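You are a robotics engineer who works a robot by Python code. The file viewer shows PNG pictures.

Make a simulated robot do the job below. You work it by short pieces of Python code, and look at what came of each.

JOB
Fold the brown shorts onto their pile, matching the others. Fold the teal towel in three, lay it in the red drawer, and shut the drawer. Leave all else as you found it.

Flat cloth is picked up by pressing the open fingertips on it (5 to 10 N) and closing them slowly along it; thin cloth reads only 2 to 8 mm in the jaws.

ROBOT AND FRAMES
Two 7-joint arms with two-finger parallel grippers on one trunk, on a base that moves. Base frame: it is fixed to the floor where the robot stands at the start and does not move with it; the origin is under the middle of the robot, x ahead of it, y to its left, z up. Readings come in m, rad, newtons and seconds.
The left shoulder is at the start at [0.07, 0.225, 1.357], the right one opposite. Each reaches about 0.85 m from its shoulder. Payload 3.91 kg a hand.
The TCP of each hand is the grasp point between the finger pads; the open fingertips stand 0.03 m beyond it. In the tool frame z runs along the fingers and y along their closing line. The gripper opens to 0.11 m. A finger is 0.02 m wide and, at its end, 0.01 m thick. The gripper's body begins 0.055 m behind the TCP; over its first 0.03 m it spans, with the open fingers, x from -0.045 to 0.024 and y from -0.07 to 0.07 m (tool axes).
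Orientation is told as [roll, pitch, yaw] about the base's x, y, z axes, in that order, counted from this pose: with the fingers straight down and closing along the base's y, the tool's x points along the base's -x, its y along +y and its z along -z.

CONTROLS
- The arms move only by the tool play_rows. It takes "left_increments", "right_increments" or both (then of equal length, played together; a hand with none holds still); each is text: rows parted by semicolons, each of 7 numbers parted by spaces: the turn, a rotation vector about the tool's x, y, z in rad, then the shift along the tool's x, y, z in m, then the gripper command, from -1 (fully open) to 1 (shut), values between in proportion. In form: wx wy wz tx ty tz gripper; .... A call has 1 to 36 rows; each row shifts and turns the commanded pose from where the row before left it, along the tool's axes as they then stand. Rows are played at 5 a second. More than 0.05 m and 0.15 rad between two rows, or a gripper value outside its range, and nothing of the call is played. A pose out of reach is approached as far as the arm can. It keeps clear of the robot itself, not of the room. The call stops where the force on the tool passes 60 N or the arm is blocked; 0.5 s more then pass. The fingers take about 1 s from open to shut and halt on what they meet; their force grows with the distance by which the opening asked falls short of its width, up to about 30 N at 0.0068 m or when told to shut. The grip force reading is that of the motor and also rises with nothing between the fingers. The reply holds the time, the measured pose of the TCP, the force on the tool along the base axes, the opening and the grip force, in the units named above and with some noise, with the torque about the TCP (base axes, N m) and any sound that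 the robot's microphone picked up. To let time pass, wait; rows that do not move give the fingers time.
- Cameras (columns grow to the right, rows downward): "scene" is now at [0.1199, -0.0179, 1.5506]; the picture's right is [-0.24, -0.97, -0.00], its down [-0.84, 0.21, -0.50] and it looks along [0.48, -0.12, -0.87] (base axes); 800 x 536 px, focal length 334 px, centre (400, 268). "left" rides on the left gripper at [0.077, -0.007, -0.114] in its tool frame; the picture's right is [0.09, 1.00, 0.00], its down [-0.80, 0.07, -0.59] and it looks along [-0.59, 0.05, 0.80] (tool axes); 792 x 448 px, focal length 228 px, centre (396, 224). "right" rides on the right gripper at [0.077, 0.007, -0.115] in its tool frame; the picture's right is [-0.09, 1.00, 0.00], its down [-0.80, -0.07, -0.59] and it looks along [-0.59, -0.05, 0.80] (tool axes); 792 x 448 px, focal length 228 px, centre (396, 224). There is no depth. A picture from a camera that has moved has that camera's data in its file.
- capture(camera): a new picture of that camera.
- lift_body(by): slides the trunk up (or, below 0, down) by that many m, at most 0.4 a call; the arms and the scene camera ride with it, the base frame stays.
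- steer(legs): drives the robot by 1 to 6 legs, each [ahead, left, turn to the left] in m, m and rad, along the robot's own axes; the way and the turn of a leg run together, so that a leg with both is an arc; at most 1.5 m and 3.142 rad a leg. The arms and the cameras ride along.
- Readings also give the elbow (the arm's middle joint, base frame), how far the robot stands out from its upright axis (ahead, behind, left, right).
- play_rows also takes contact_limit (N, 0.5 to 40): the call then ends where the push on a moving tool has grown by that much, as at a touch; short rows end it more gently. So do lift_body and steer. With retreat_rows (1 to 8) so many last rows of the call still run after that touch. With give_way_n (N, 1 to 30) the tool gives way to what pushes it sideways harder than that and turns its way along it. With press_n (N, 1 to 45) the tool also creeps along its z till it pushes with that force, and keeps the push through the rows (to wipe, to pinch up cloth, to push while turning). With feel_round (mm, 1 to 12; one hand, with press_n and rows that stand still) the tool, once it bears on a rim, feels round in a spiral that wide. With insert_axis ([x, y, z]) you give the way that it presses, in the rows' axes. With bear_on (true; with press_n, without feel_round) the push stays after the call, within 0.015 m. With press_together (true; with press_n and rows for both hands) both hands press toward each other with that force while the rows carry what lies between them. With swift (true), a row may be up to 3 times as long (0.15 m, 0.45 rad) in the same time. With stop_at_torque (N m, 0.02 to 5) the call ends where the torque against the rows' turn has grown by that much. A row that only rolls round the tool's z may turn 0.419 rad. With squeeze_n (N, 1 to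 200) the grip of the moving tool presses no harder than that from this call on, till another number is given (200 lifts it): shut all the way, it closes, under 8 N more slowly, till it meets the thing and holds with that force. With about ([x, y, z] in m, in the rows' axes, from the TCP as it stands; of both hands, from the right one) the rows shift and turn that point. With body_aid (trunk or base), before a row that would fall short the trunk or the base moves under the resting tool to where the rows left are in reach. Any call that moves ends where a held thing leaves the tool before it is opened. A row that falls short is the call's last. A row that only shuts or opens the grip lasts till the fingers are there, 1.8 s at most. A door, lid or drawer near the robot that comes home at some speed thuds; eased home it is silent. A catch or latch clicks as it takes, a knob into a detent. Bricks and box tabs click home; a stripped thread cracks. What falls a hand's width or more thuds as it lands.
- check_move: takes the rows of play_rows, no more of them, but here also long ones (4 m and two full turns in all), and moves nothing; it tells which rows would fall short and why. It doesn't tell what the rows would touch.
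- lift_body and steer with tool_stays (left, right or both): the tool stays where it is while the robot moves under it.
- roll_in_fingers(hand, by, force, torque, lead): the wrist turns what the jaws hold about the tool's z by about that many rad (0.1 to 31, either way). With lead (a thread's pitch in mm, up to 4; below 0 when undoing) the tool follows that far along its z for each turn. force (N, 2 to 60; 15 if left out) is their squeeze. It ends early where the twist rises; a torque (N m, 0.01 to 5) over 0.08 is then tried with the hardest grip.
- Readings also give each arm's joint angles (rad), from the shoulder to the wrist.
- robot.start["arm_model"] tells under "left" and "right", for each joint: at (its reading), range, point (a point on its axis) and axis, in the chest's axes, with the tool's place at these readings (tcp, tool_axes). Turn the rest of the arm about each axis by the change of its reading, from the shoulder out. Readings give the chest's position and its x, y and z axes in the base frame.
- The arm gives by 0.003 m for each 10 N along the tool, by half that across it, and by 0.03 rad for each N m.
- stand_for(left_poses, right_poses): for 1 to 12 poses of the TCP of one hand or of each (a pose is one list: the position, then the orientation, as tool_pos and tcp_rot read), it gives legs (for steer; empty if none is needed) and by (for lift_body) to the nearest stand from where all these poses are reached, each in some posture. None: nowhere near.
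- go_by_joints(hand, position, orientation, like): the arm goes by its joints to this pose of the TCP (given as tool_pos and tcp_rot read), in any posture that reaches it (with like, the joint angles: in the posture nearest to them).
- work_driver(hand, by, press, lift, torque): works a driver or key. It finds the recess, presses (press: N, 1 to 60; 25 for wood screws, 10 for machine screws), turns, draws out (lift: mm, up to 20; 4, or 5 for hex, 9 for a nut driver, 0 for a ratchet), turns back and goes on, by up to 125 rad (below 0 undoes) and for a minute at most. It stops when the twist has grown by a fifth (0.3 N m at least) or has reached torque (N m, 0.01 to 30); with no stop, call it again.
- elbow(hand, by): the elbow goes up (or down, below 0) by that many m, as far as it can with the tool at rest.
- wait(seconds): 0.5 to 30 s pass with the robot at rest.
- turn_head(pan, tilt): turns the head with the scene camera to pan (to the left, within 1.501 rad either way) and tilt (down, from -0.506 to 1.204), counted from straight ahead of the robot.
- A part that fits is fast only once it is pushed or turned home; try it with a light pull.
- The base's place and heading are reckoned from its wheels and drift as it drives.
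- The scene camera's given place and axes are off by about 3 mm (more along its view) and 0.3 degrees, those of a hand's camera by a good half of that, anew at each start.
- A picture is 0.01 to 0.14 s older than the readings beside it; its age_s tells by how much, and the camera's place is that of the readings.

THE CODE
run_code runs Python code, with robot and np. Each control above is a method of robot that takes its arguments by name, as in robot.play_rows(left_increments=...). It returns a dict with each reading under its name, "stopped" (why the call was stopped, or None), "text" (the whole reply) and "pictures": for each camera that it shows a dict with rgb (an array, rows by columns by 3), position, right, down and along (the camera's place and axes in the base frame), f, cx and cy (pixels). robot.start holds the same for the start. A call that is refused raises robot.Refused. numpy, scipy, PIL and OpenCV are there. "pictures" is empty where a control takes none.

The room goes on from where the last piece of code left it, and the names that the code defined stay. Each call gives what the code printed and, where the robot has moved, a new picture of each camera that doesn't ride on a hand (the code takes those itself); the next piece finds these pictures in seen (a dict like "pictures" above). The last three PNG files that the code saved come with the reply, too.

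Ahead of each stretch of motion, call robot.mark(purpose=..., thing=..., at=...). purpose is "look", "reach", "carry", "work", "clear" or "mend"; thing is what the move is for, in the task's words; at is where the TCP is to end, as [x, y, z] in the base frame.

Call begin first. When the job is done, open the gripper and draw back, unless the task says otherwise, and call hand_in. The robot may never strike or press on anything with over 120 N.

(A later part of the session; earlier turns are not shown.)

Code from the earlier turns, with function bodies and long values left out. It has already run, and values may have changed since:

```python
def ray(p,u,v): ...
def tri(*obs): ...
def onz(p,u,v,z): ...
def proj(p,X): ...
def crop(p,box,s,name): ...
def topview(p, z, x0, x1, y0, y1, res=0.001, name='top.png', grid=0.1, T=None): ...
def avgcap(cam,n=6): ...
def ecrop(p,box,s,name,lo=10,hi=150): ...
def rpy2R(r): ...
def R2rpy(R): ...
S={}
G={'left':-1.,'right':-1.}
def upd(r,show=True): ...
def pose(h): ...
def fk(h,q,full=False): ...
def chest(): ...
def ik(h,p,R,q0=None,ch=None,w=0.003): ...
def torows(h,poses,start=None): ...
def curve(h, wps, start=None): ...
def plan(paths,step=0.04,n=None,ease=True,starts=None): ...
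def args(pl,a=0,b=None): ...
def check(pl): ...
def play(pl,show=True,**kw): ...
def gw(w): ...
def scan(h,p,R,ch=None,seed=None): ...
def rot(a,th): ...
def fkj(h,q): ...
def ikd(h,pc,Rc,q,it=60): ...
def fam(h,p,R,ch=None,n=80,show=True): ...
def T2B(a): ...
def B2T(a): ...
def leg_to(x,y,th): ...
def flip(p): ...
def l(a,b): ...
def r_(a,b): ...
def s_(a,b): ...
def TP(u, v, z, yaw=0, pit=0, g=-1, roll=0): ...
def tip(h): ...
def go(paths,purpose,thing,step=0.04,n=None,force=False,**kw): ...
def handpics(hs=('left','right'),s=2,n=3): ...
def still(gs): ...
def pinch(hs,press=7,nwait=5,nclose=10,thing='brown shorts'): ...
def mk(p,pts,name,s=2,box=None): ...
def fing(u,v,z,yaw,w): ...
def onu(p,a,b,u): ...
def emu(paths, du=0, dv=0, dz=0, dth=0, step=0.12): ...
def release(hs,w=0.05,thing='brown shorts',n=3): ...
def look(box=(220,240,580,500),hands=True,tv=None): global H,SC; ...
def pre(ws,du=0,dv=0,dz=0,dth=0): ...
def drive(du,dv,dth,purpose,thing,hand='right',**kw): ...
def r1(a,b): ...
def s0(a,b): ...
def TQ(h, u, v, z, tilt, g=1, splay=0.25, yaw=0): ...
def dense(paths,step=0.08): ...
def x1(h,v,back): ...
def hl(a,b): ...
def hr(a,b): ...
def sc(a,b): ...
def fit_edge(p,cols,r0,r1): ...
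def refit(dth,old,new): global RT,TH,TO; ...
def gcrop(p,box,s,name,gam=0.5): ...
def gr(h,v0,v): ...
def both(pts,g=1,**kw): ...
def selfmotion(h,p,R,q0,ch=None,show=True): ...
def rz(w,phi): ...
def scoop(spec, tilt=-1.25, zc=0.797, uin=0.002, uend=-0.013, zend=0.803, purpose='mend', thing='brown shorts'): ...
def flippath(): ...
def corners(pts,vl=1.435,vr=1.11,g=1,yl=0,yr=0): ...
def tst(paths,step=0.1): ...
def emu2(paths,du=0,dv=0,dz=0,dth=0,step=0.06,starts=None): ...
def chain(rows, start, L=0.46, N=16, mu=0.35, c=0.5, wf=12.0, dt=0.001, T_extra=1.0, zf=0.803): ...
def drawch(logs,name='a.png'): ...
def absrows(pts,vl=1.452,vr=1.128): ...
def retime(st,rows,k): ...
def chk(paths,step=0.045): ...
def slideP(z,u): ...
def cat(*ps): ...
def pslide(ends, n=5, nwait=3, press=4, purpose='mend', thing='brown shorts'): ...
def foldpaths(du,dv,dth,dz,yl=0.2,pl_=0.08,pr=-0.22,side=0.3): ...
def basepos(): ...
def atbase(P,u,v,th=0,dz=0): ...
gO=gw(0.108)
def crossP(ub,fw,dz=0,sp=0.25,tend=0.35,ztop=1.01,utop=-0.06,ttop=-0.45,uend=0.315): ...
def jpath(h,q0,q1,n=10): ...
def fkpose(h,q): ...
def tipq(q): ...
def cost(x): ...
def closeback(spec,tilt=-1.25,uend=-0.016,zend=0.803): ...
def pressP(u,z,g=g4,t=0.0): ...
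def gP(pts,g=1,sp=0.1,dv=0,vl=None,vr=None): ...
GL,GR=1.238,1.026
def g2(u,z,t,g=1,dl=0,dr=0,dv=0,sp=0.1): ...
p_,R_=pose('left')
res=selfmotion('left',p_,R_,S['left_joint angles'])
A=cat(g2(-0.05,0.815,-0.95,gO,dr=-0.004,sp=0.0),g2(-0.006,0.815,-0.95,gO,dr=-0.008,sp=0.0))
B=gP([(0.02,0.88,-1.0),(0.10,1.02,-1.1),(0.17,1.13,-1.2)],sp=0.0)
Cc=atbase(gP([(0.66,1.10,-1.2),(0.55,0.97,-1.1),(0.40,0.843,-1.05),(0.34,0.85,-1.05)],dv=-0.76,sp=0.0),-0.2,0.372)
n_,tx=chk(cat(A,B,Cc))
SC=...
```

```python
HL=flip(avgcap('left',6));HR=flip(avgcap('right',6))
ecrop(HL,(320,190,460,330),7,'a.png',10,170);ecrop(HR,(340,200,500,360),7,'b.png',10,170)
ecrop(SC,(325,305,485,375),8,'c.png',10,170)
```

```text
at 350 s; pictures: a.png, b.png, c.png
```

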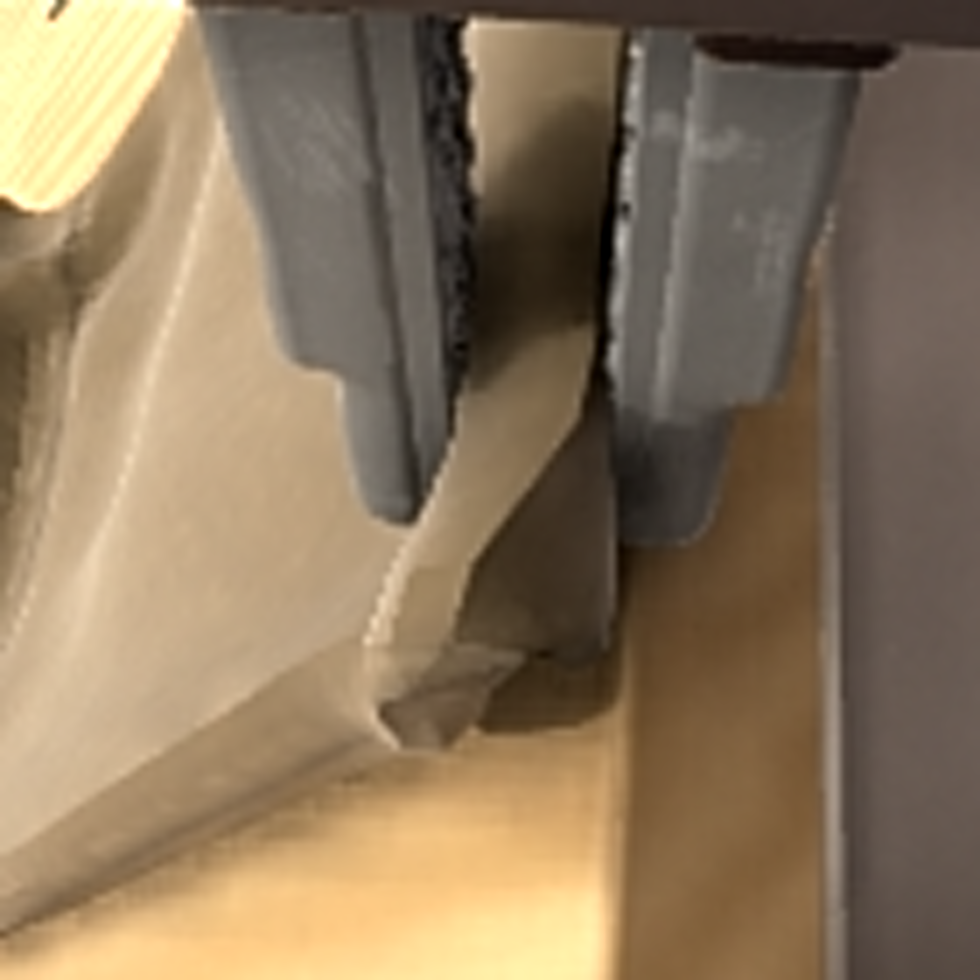

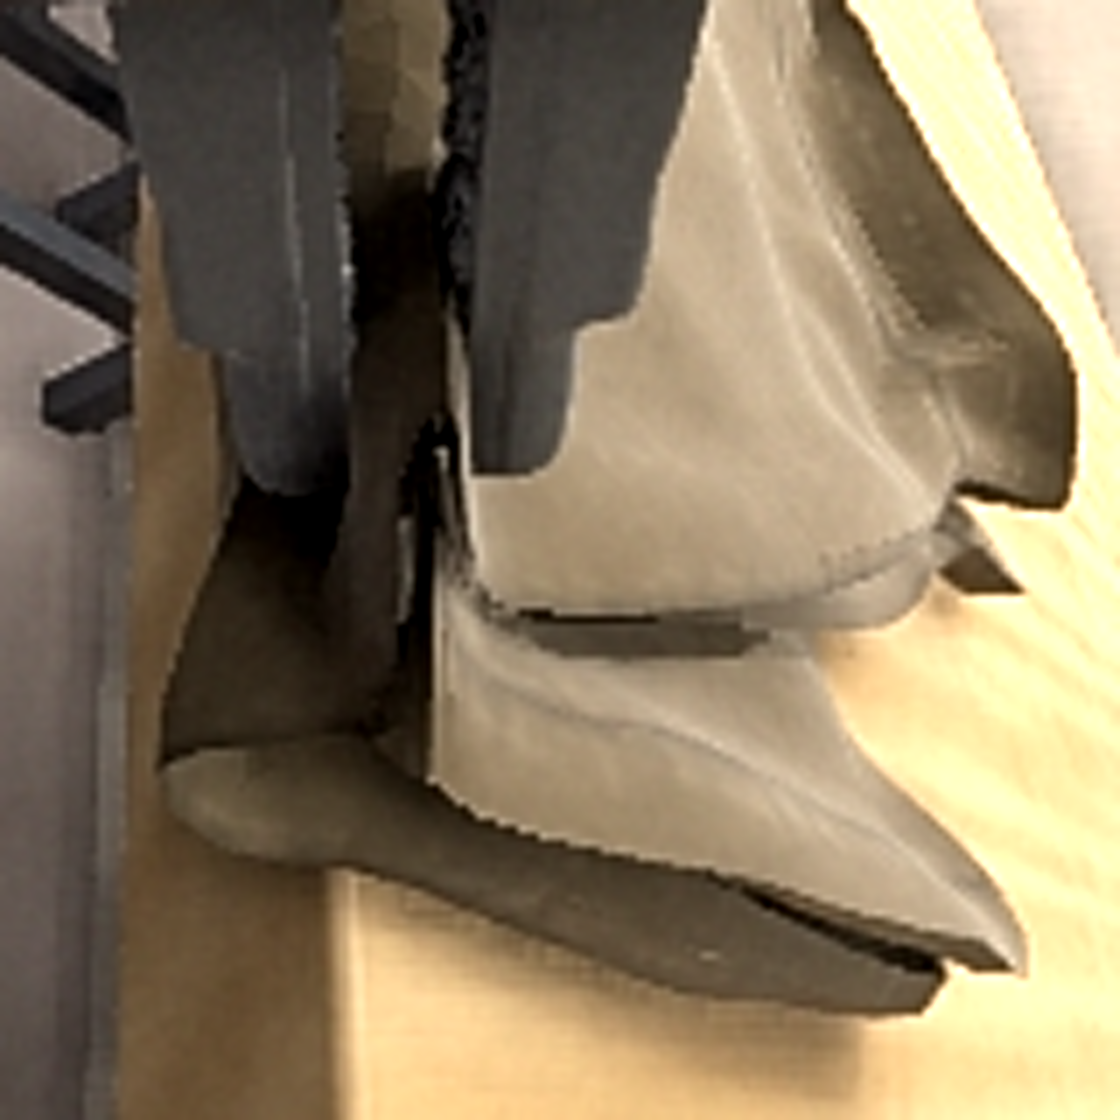

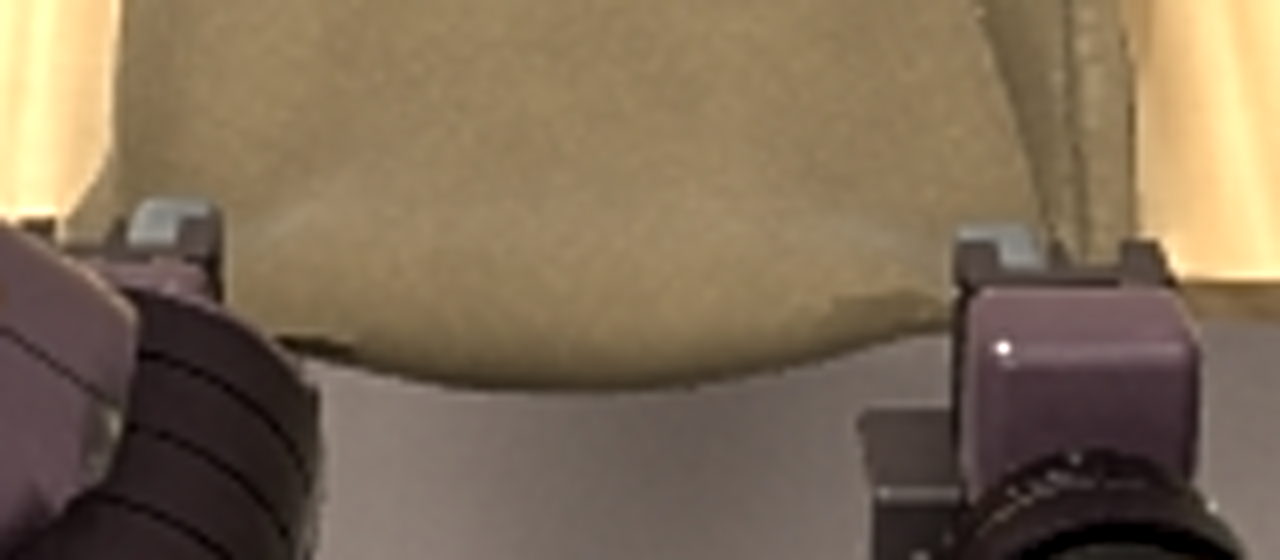

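```python
B=gP([(0.005,0.87,-1.0),(0.05,0.98,-1.05),(0.12,1.11,-1.1)],sp=0.0)
r=go(B,'carry','brown shorts',step=0.028)
SC=avgcap('scene',4)
ecrop(SC,(270,130,540,400),4,'a.png',10,170)
H=handpics(s=1.5)
```

```text
CHECK 14 rows: every row is in reach
t 354.2 stopped None
  left [0.785, 0.7622, 1.1228] [1.096, -0.002, -1.695] F [-1.9, 1.5, -0.7] w 0.0122 gf 29.0 q [1.934, 0.63, -1.866, 2.147, -1.255, -0.894, 1.47] elb [0.582, 1.071, 1.342]
  right [0.7567, 0.5534, 1.1246] [-1.101, 0.005, 1.445] F [0.8, 1.0, -2.7] w 0.0087 gf 23.5 q [0.705, 0.489, -1.054, 2.147, 1.262, -1.442, -1.723] elb [0.429, 0.3481, 1.056]
  ["left joints allow a turn about the tool's z of: [4.887, -1.745]", "right joints allow a turn about the tool's z of: [5.061, -3.491]"]
at 355 s; pictures: scene, a.png, left.png, right.png
```

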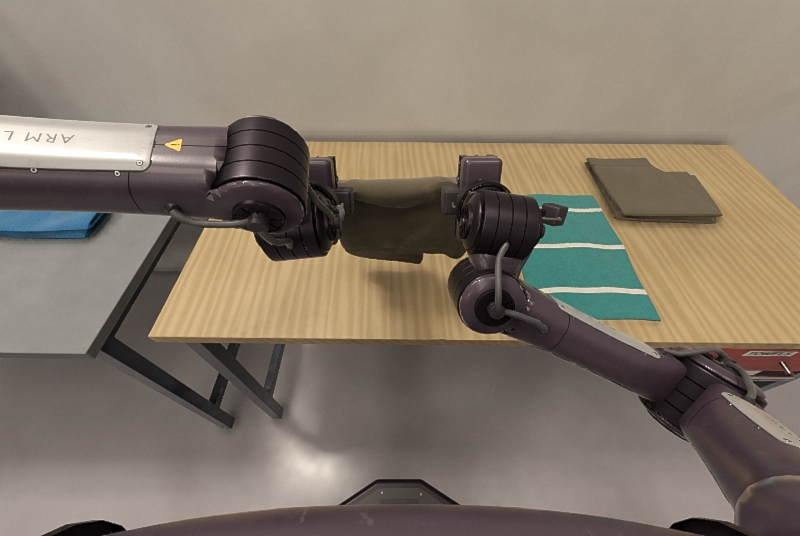

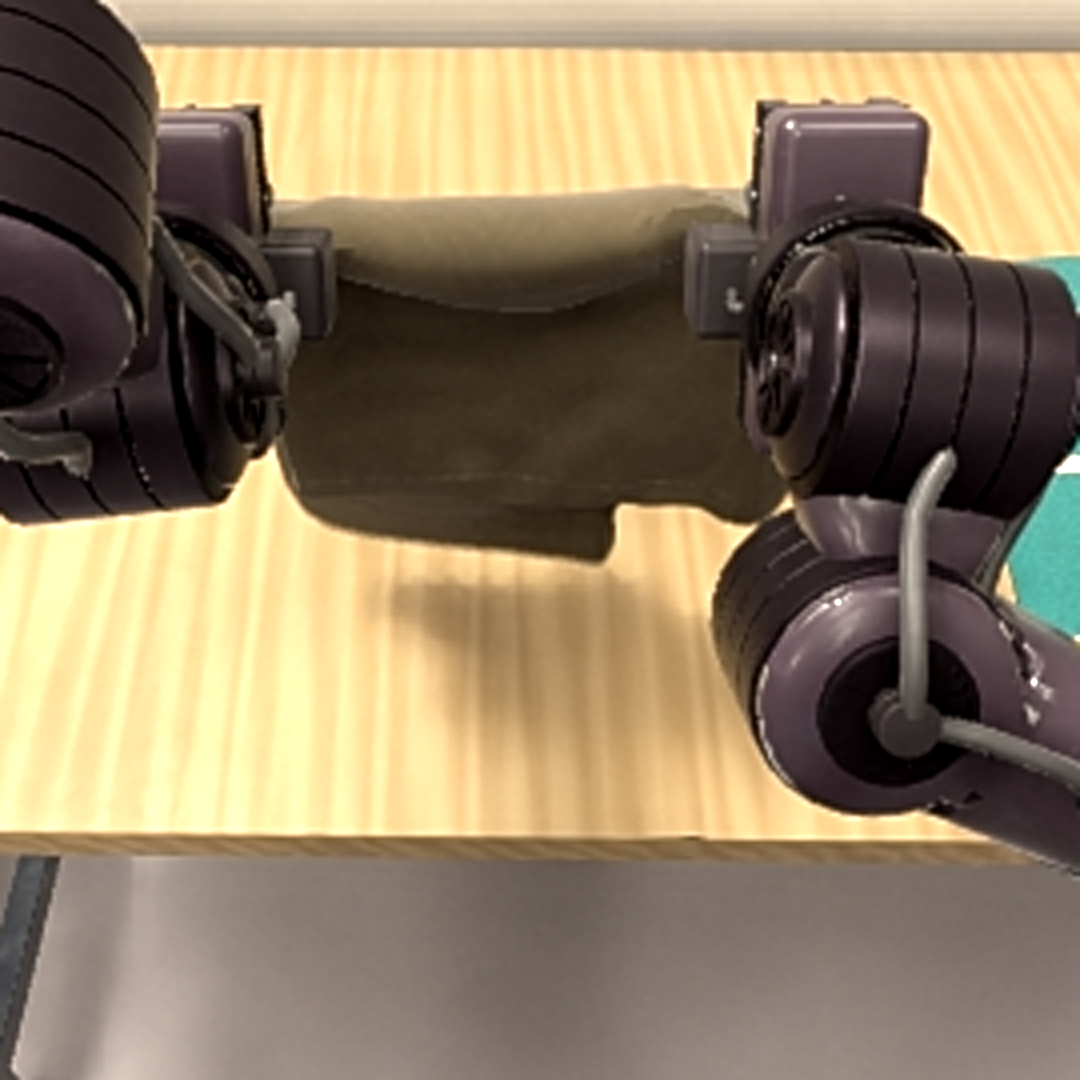

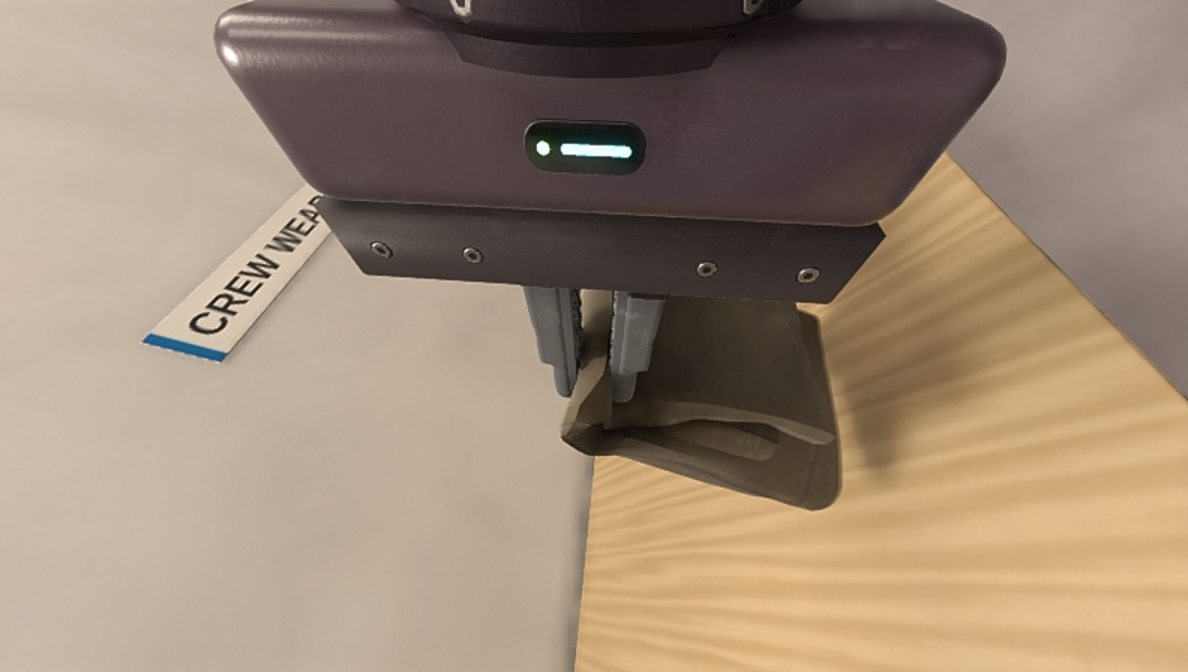

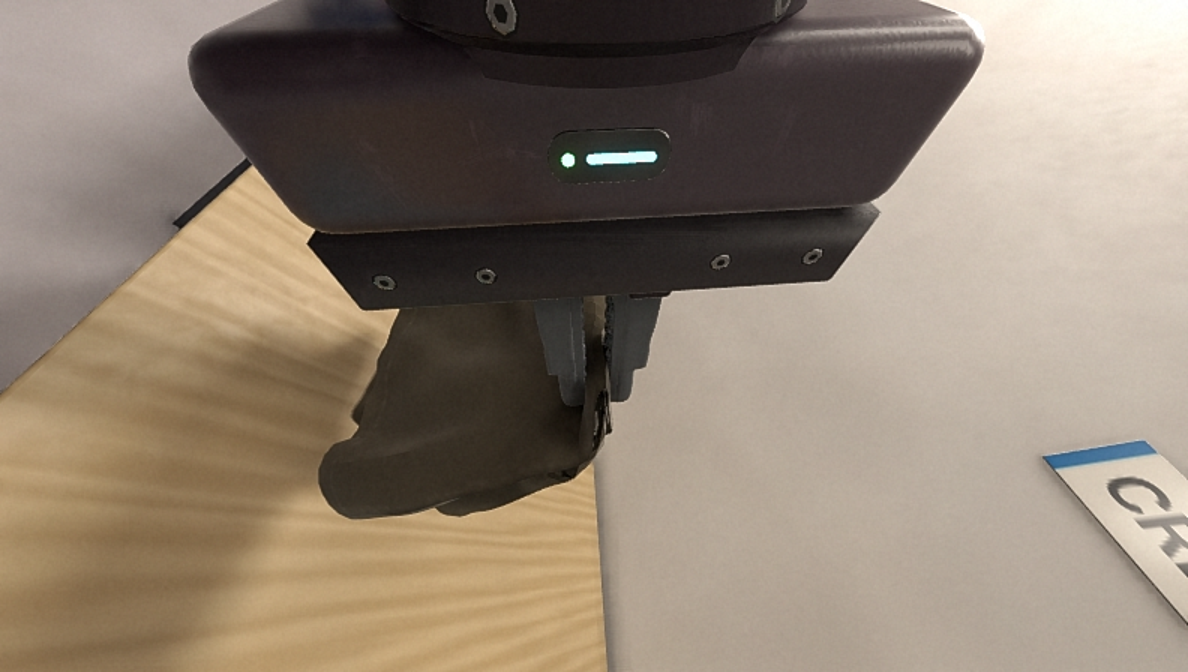

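```python
def onv(p,x,y,v):
    a=B2T(onz(p,x,y,0.0));o=B2T(np.array(p['position']));d=a-o;return o+d*(v-o[1])/d[1]
HL=flip(avgcap('left',6));HR=flip(avgcap('right',6))
ecrop(HL,(360,190,580,360),6,'a.png',10,140);ecrop(HR,(200,190,420,360),6,'b.png',10,140)
for n_,(x,y),v in [('outer hem L',(833,440),1.24),('inner hem L',(775,445),1.245),('band L',(820,508),1.265),('fold corner',(565,432),1.27)]:
    print(n_,onv(H['left'],x/1.5,y/1.5,v).round(3))
for n_,(x,y),v in [('outer hem R',(335,510),0.99),('inner hem R',(440,512),1.0),('band R',(352,415),1.09)]:
    print(n_,onv(H['right'],x/1.5,y/1.5,v).round(3))
print(tip('left'),tip('right'))
print(B2T(tri((H['right'],352/1.5,415/1.5),(SC,270+608/4,130+560/4))[0] if isinstance(tri((H['right'],352/1.5,415/1.5),(SC,270+608/4,130+560/4)),tuple) else tri((H['right'],352/1.5,415/1.5),(SC,270+608/4,130+560/4))))
```

```text
outer hem L [0.093 1.24  0.977]
inner hem L [0.108 1.245 1.004]
band L [0.127 1.265 0.95 ]
fold corner [0.103 1.27  1.126]
outer hem R [0.087 0.99  0.992]
inner hem R [0.163 1.    0.973]
band R [0.146 1.09  0.867]
[0.1201643  1.23812041 1.10908531] [0.11850153 1.02733549 1.11101903]
[0.13640759 1.08366822 0.8723    ]
at 358 s; pictures: a.png, b.png
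```

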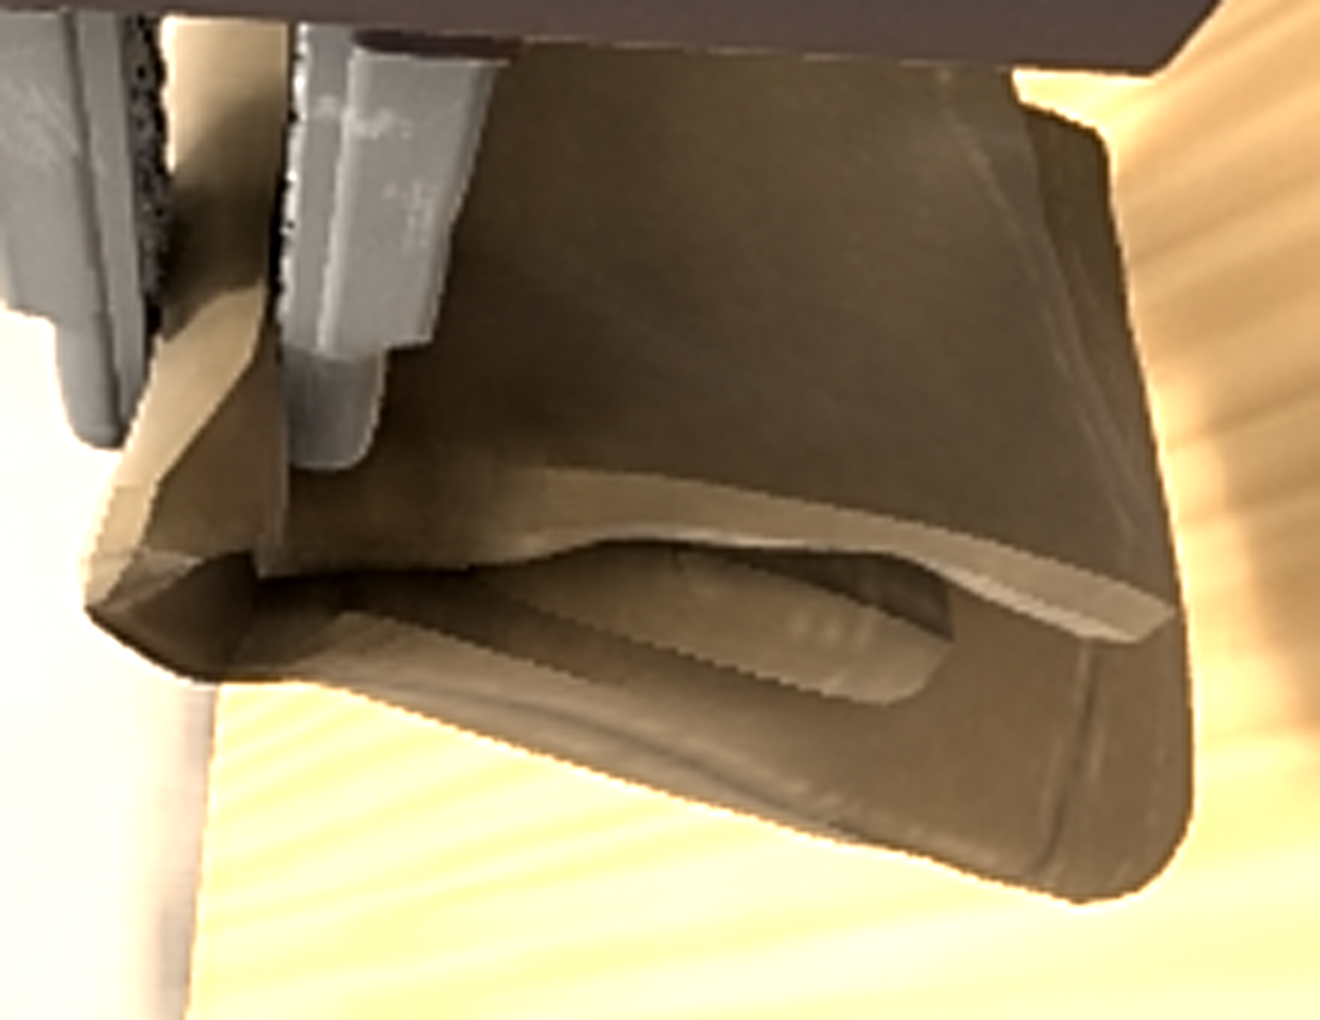

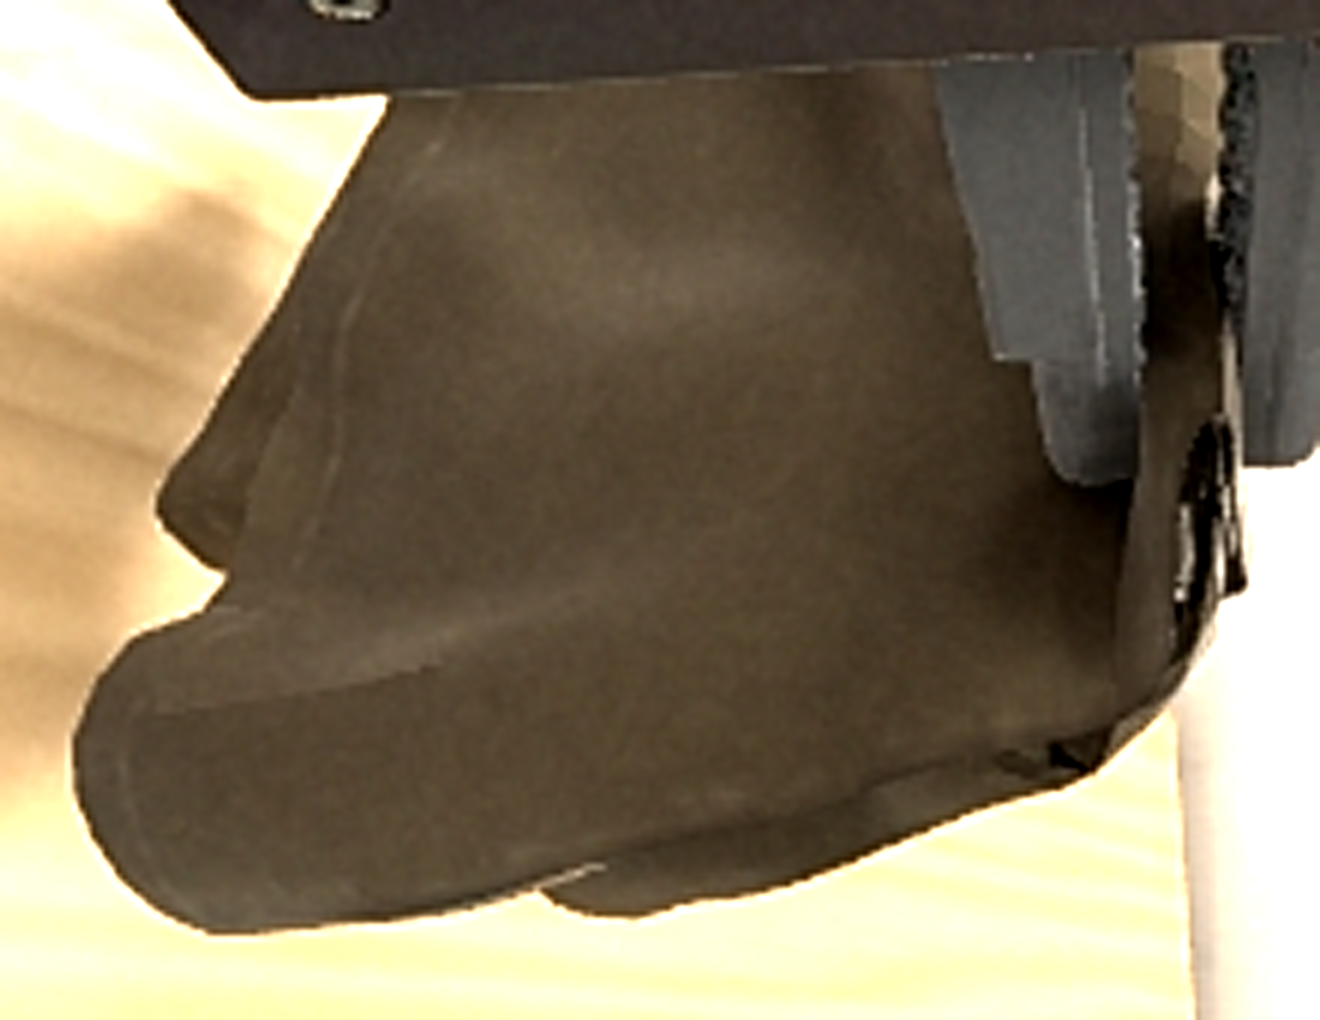

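```python
b=basepos();print(b,S['stands out'])
x,y,h=S['robot x, y, heading']
t1=T2B([-0.40,0.62,0]);t2=T2B([-0.205,0.368,0])
cen=(tip('left')[1]+tip('right')[1])/2;print(cen)
```

```text
(np.float64(-0.4568184426578958), np.float64(1.137454892030256), -0.008500000000000008) [0.59, 0.26, 0.46, 0.42]
1.1327279500685967
at 358 s; pictures: none, as the robot has not moved
```

```python
cands={
 'a':((0.45,1.11),[(0.51,1.11),(0.575,1.10),(0.52,1.03),(0.455,0.955),(0.41,0.895),(0.39,0.865)]),
 'b':((0.43,1.11),[(0.50,1.11),(0.58,1.095),(0.51,1.01),(0.445,0.93),(0.405,0.88),(0.39,0.862)]),
 'c':((0.47,1.10),[(0.54,1.10),(0.615,1.085),(0.535,1.015),(0.465,0.945),(0.415,0.89),(0.39,0.862)]),
 'd':((0.45,1.10),[(0.53,1.10),(0.615,1.085),(0.52,1.0),(0.445,0.925),(0.405,0.88),(0.39,0.862)])}
logs=[]
for k,(st,rows) in cands.items():
    for L_ in (0.175,0.245):
        for c_,ts in [(0.7,1),(2.5,1),(1.5,1.25)]:
            log,td=chain(retime(np.array(st),np.array(rows),ts),np.array(st),c=c_,L=L_,N=10,mu=0.6,dt=0.002,T_extra=0.6,zf=0.826)
            print(k,L_,c_,ts,'td t,ang,u,vu',np.round(td[:4],2),td[4].round(2),'max u',log[...,0].max().round(3),'end',log[-1,-1].round(3),(np.diff(log[-1,:,0])>-0.003).all())
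    logs.append(log)
drawch(logs)
```

```text
a 0.175 0.7 1 td t,ang,u,vu [ 0.86 20.85  0.54 -0.97] [0.49 0.99] max u 0.623 end [0.487 0.826] False
a 0.175 2.5 1 td t,ang,u,vu [ 0.87 25.51  0.55 -0.27] [0.48 0.99] max u 0.604 end [0.515 0.826] False
a 0.175 1.5 1.25 td t,ang,u,vu [ 1.01  5.54  0.51 -0.08] [0.49 1.  ] max u 0.587 end [0.493 0.826] False
a 0.245 0.7 1 td t,ang,u,vu [ 0.67 18.82  0.62  0.43] [0.54 1.06] max u 0.623 end [0.603 0.826] True
a 0.245 2.5 1 td t,ang,u,vu [ 0.63 -1.19  0.57  0.22] [0.54 1.07] max u 0.6 end [0.559 0.826] False
a 0.245 1.5 1.25 td t,ang,u,vu [ 0.77 15.41  0.6   0.12] [0.54 1.06] max u 0.598 end [0.589 0.826] False
b 0.175 0.7 1 td t,ang,u,vu [ 0.84 39.69  0.56  0.  ] [0.48 0.98] max u 0.633 end [0.505 0.826] False
b 0.175 2.5 1 td t,ang,u,vu [ 0.84 37.71  0.57 -0.53] [0.48 0.98] max u 0.612 end [0.528 0.826] True
b 0.175 1.5 1.25 td t,ang,u,vu [ 0.95 14.93  0.53 -0.54] [0.5 1. ] max u 0.593 end [0.511 0.826] False
b 0.245 0.7 1 td t,ang,u,vu [0.6  1.64 0.58 0.41] [0.54 1.07] max u 0.622 end [0.559 0.826] False
b 0.245 2.5 1 td t,ang,u,vu [ 0.6  -9.07  0.55  0.35] [0.54 1.07] max u 0.603 end [0.565 0.826] False
b 0.245 1.5 1.25 td t,ang,u,vu [ 0.72 12.88  0.59  0.27] [0.54 1.07] max u 0.619 end [0.576 0.826] False
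c 0.175 0.7 1 td t,ang,u,vu [ 0.85 32.97  0.57 -0.6 ] [0.51 0.99] max u 0.664 end [0.502 0.826] False
c 0.175 2.5 1 td t,ang,u,vu [ 0.86 33.62  0.58 -0.44] [0.5  0.98] max u 0.645 end [0.53  0.826] True
c 0.175 1.5 1.25 td t,ang,u,vu [ 0.97 12.57  0.55 -0.12] [0.52 1.  ] max u 0.628 end [0.519 0.826] False
c 0.245 0.7 1 td t,ang,u,vu [ 0.58 -0.85  0.6   0.41] [0.58 1.07] max u 0.651 end [0.567 0.826] False
c 0.245 2.5 1 td t,ang,u,vu [ 0.58 -9.61  0.57  0.16] [0.58 1.07] max u 0.627 end [0.576 0.826] False
c 0.245 1.5 1.25 td t,ang,u,vu [0.68 9.37 0.62 0.32] [0.58 1.07] max u 0.643 end [0.576 0.826] False
d 0.175 0.7 1 td t,ang,u,vu [ 0.84 48.22  0.58 -0.05] [0.49 0.97] max u 0.666 end [0.506 0.826] False
d 0.175 2.5 1 td t,ang,u,vu [ 0.84 45.81  0.58  0.  ] [0.49 0.97] max u 0.647 end [0.529 0.826] True
d 0.175 1.5 1.25 td t,ang,u,vu [ 0.93 20.47  0.56 -0.23] [0.51 0.99] max u 0.629 end [0.519 0.826] False
d 0.245 0.7 1 td t,ang,u,vu [ 0.56 -3.44  0.59  0.56] [0.57 1.07] max u 0.652 end [0.561 0.826] False
d 0.245 2.5 1 td t,ang,u,vu [  0.56 -11.69   0.56   0.54] [0.57 1.07] max u 0.626 end [0.576 0.826] False
d 0.245 1.5 1.25 td t,ang,u,vu [0.66 6.56 0.61 0.45] [0.57 1.07] max u 0.636 end [0.575 0.826] False
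at 358 s; pictures: a.png
```

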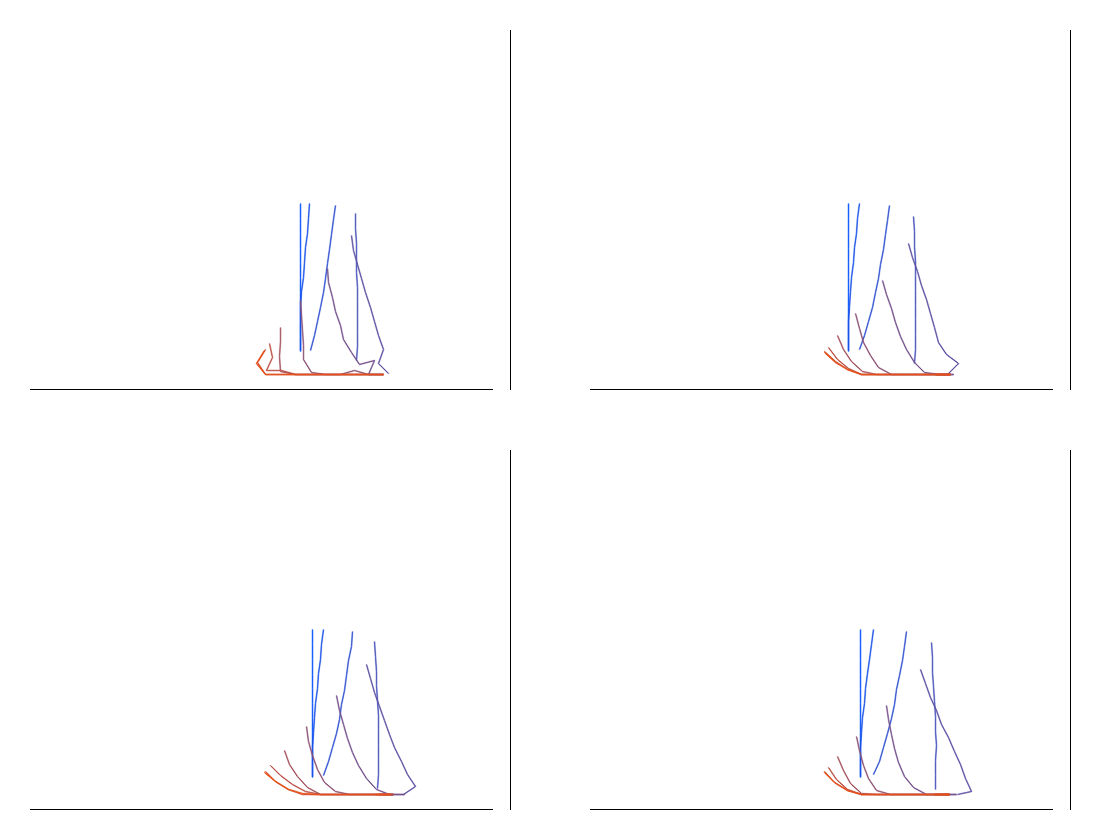

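```python
for x_,y_ in [(669,421),(790,381),(228,428),(277,417)]: print((x_,y_),B2T(onz(SC,x_,y_,0.0)).round(3))
ecrop(SC,(600,320,800,450),6,'a.png',10,170)
for ub in [-0.22,-0.17]:
    P=gP([(0.55,1.11,-0.9),(0.655,1.075,-0.7),(0.60,1.015,-0.6),(0.48,0.965,-0.75),(0.42,0.905,-0.95),(0.38,0.848,-1.05),(0.32,0.86,-1.05)],dv=-0.765,sp=0.0)
    print(ub,chk(atbase(P,ub,0.368),step=0.03))
```

```text
(669, 421) [0.015 0.03  0.   ]
(790, 381) [ 0.175 -0.585  0.   ]
(228, 428) [0.002 1.828 0.   ]
(277, 417) [0.042 1.639 0.   ]
-0.22 (27, 'left hand would fall short: row 11, 12 (row 11: joint 3 at its end (1 is at the shoulder); short by 0.019 m and 0.035 rad; another posture of the arm reaches the last pose; with body_aid the robot looks for a place from which the rows are in reach)\nright hand would fall short: row 11, 12 (row 11: the arm is stretched; short by 0.007 m and 0.017 rad; another posture of the arm reaches the last pose; with body_aid the robot looks for a place from which the rows are in reach)')
-0.17 (26, 'every row is in reach')
at 358 s; pictures: scene, a.png
```

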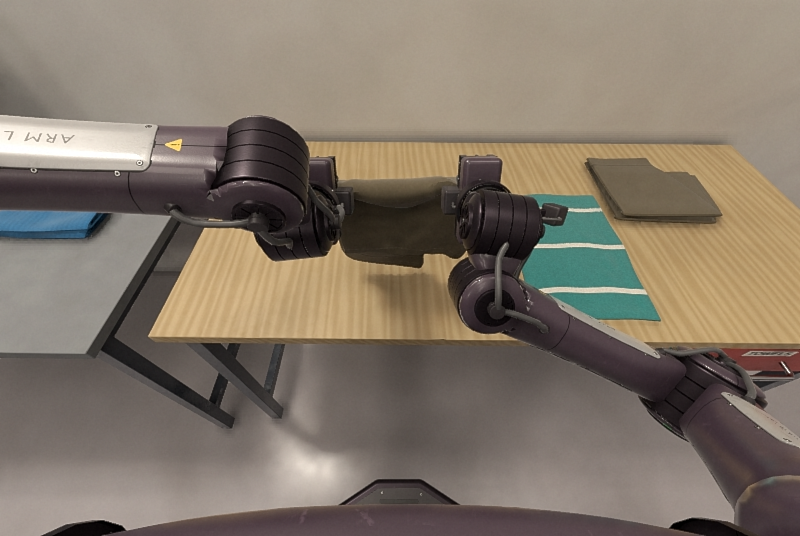

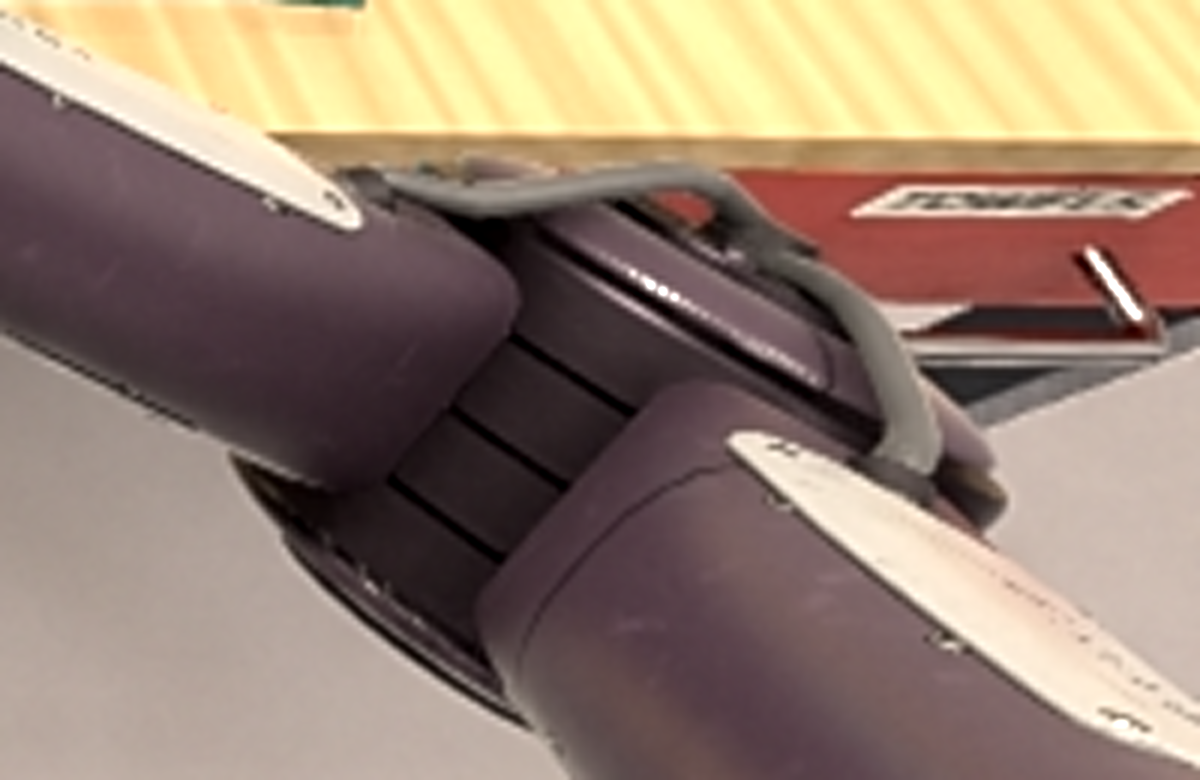

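```python
b=basepos()
r=drive(-0.165-b[0],0.372-b[1],-0.012-b[2],'carry','brown shorts')
SC=avgcap('scene',4)
topview(SC,0.822,-0.05,0.75,0.0,0.85,0.0008,'a.png',0.05,T=T2B)
H=handpics(s=1.5)
print(tip('left'),tip('right'))
```

```text
t 362.4 stopped None
  left [0.9666, -0.0738, 1.1226] [1.096, -0.002, -1.744] F [-1.9, 0.5, -0.5] w 0.0122 gf 28.7 q [1.934, 0.63, -1.866, 2.145, -1.255, -0.894, 1.47] elb [0.778, 0.245, 1.342]
  right [0.9281, -0.2816, 1.1244] [-1.101, 0.005, 1.396] F [0.1, 1.1, -3.3] w 0.0087 gf 23.3 q [0.7, 0.487, -1.047, 2.147, 1.258, -1.438, -1.726] elb [0.59, -0.469, 1.055]
base [-0.179  0.355  0.   ] -0.055
[0.40575504 0.4304047  1.10888531] [0.39384347 0.21932168 1.11081903]
at 364 s; pictures: scene, a.png, left.png, right.png
```

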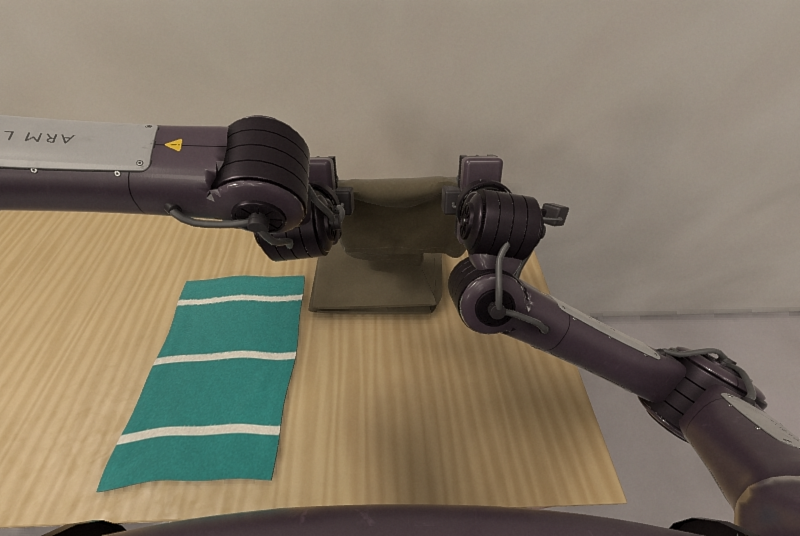

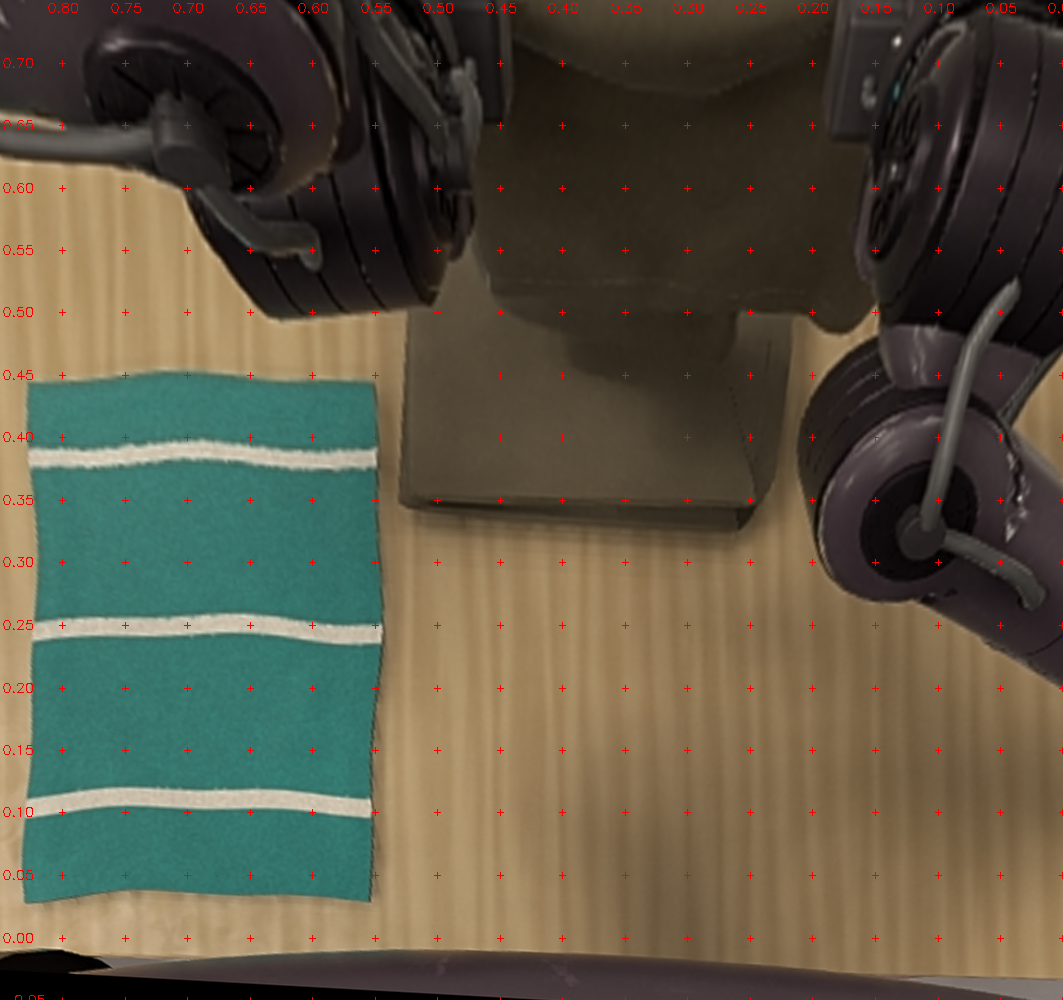

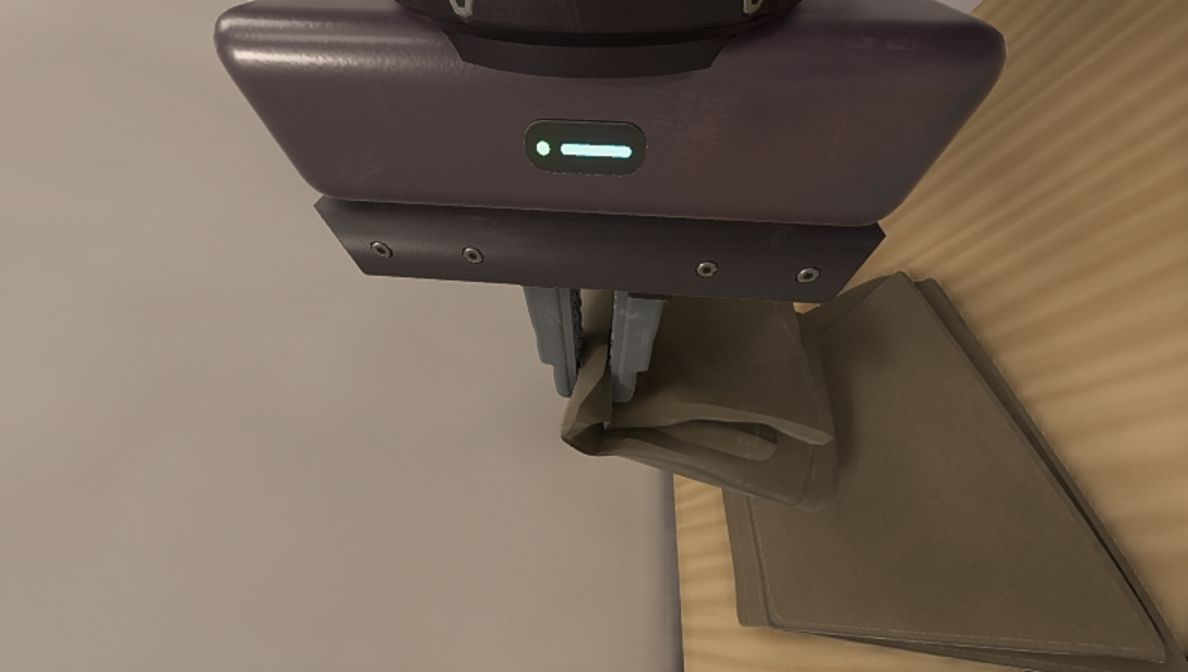

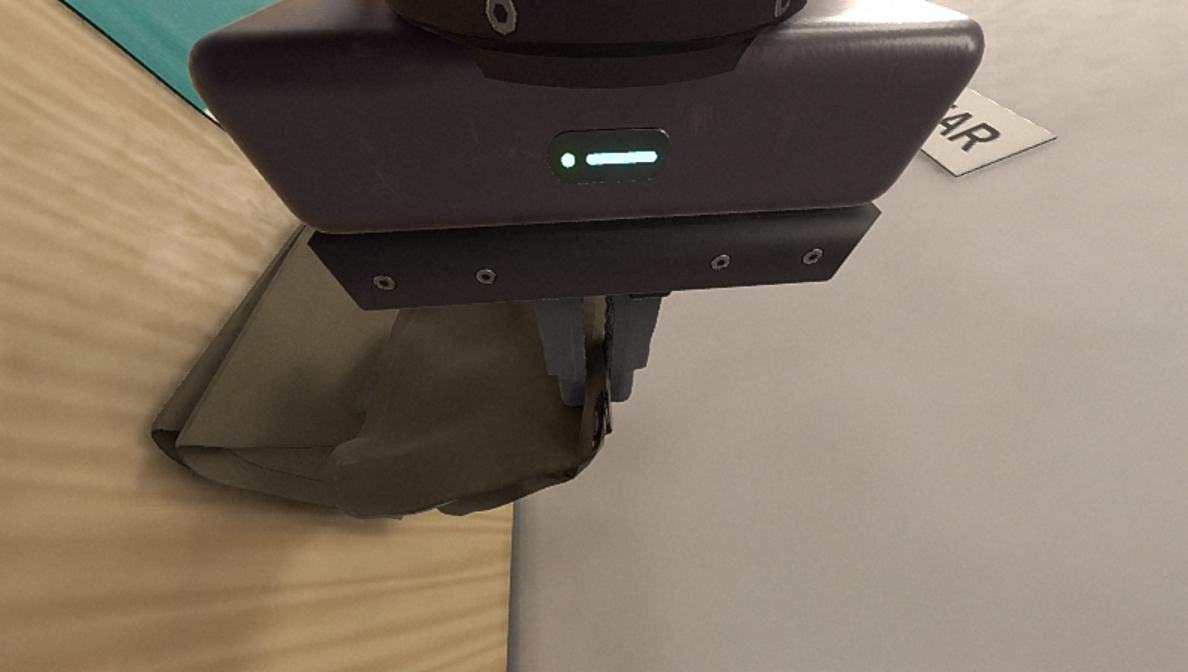

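```python
HL=flip(avgcap('left',5));HR=flip(avgcap('right',5))
print('near right',B2T(tri((HL,902/1.5,272/1.5),(HR,178/1.5,446/1.5))).round(4))
a=topview(HL,0.825,0.28,0.70,0.17,0.60,0.0005,'a.png',0.05,T=T2B)
ecrop(SC,(295,240,465,330),8,'b.png',20,130)
for z in (0.82,0.83):
    print(z,[B2T(onz(HL,x/1.5,y/1.5,z)).round(3)[:2] for x,y in [(1162,658),(738,625),(902,272)]],B2T(onz(HR,178/1.5,446/1.5,z)).round(3))
print('table far edge',[B2T(onz(HL,x/1.5,y/1.5,0.8)).round(3)[:2] for x,y in [(682,660),(674,480)]],[B2T(onz(HR,x/1.5,y/1.5,0.8)).round(3)[:2] for x,y in [(507,660),(513,510)]])
```

```text
Traceback (most recent call last):
  File "code145", line 2, in <module>
    print('near right',B2T(tri((HL,902/1.5,272/1.5),(HR,178/1.5,446/1.5))).round(4))
                       ~~~^^^^^^^^^^^^^^^^^^^^^^^^^^^^^^^^^^^^^^^^^^^^^^^^
  File "code9", line 5, in B2T
    def B2T(a): return (np.asarray(a,float)-TO)@RT
                        ~~~~~~~~~~^^^^^^^^^
ValueError: setting an array element with a sequence. The requested array has an inhomogeneous shape after 1 dimensions. The detected shape was (2,) + inhomogeneous part.
at 364 s; pictures: none, as the robot has not moved
```

```python
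t_=tri((HL,902/1.5,272/1.5),(HR,178/1.5,446/1.5));print('near right',B2T(t_[0]).round(4),t_[1])
a=topview(HL,0.825,0.28,0.70,0.17,0.60,0.0005,'a.png',0.05,T=T2B)
ecrop(SC,(295,240,465,330),8,'b.png',20,130)
for z in (0.82,0.83):
    print(z,[B2T(onz(HL,x/1.5,y/1.5,z)).round(3)[:2] for x,y in [(1162,658),(738,625),(902,272)]],B2T(onz(HR,178/1.5,446/1.5,z)).round(3))
print('table far edge',[B2T(onz(HL,x/1.5,y/1.5,0.8)).round(3)[:2] for x,y in [(682,660),(674,480)]],[B2T(onz(HR,x/1.5,y/1.5,0.8)).round(3)[:2] for x,y in [(507,660),(513,510)]])
```

```text
near right [0.3416 0.2453 0.8284] [0.0013, 0.0013]
0.82 [array([0.351, 0.513]), array([0.622, 0.515]), array([0.342, 0.239])] [0.345 0.248 0.82 ]
0.83 [array([0.349, 0.513]), array([0.612, 0.515]), array([0.34 , 0.247])] [0.343 0.245 0.83 ]
table far edge [array([0.744, 0.554]), array([0.733, 0.341])] [array([0.73 , 0.063]), array([0.735, 0.235])]
at 364 s; pictures: a.png, b.png
```

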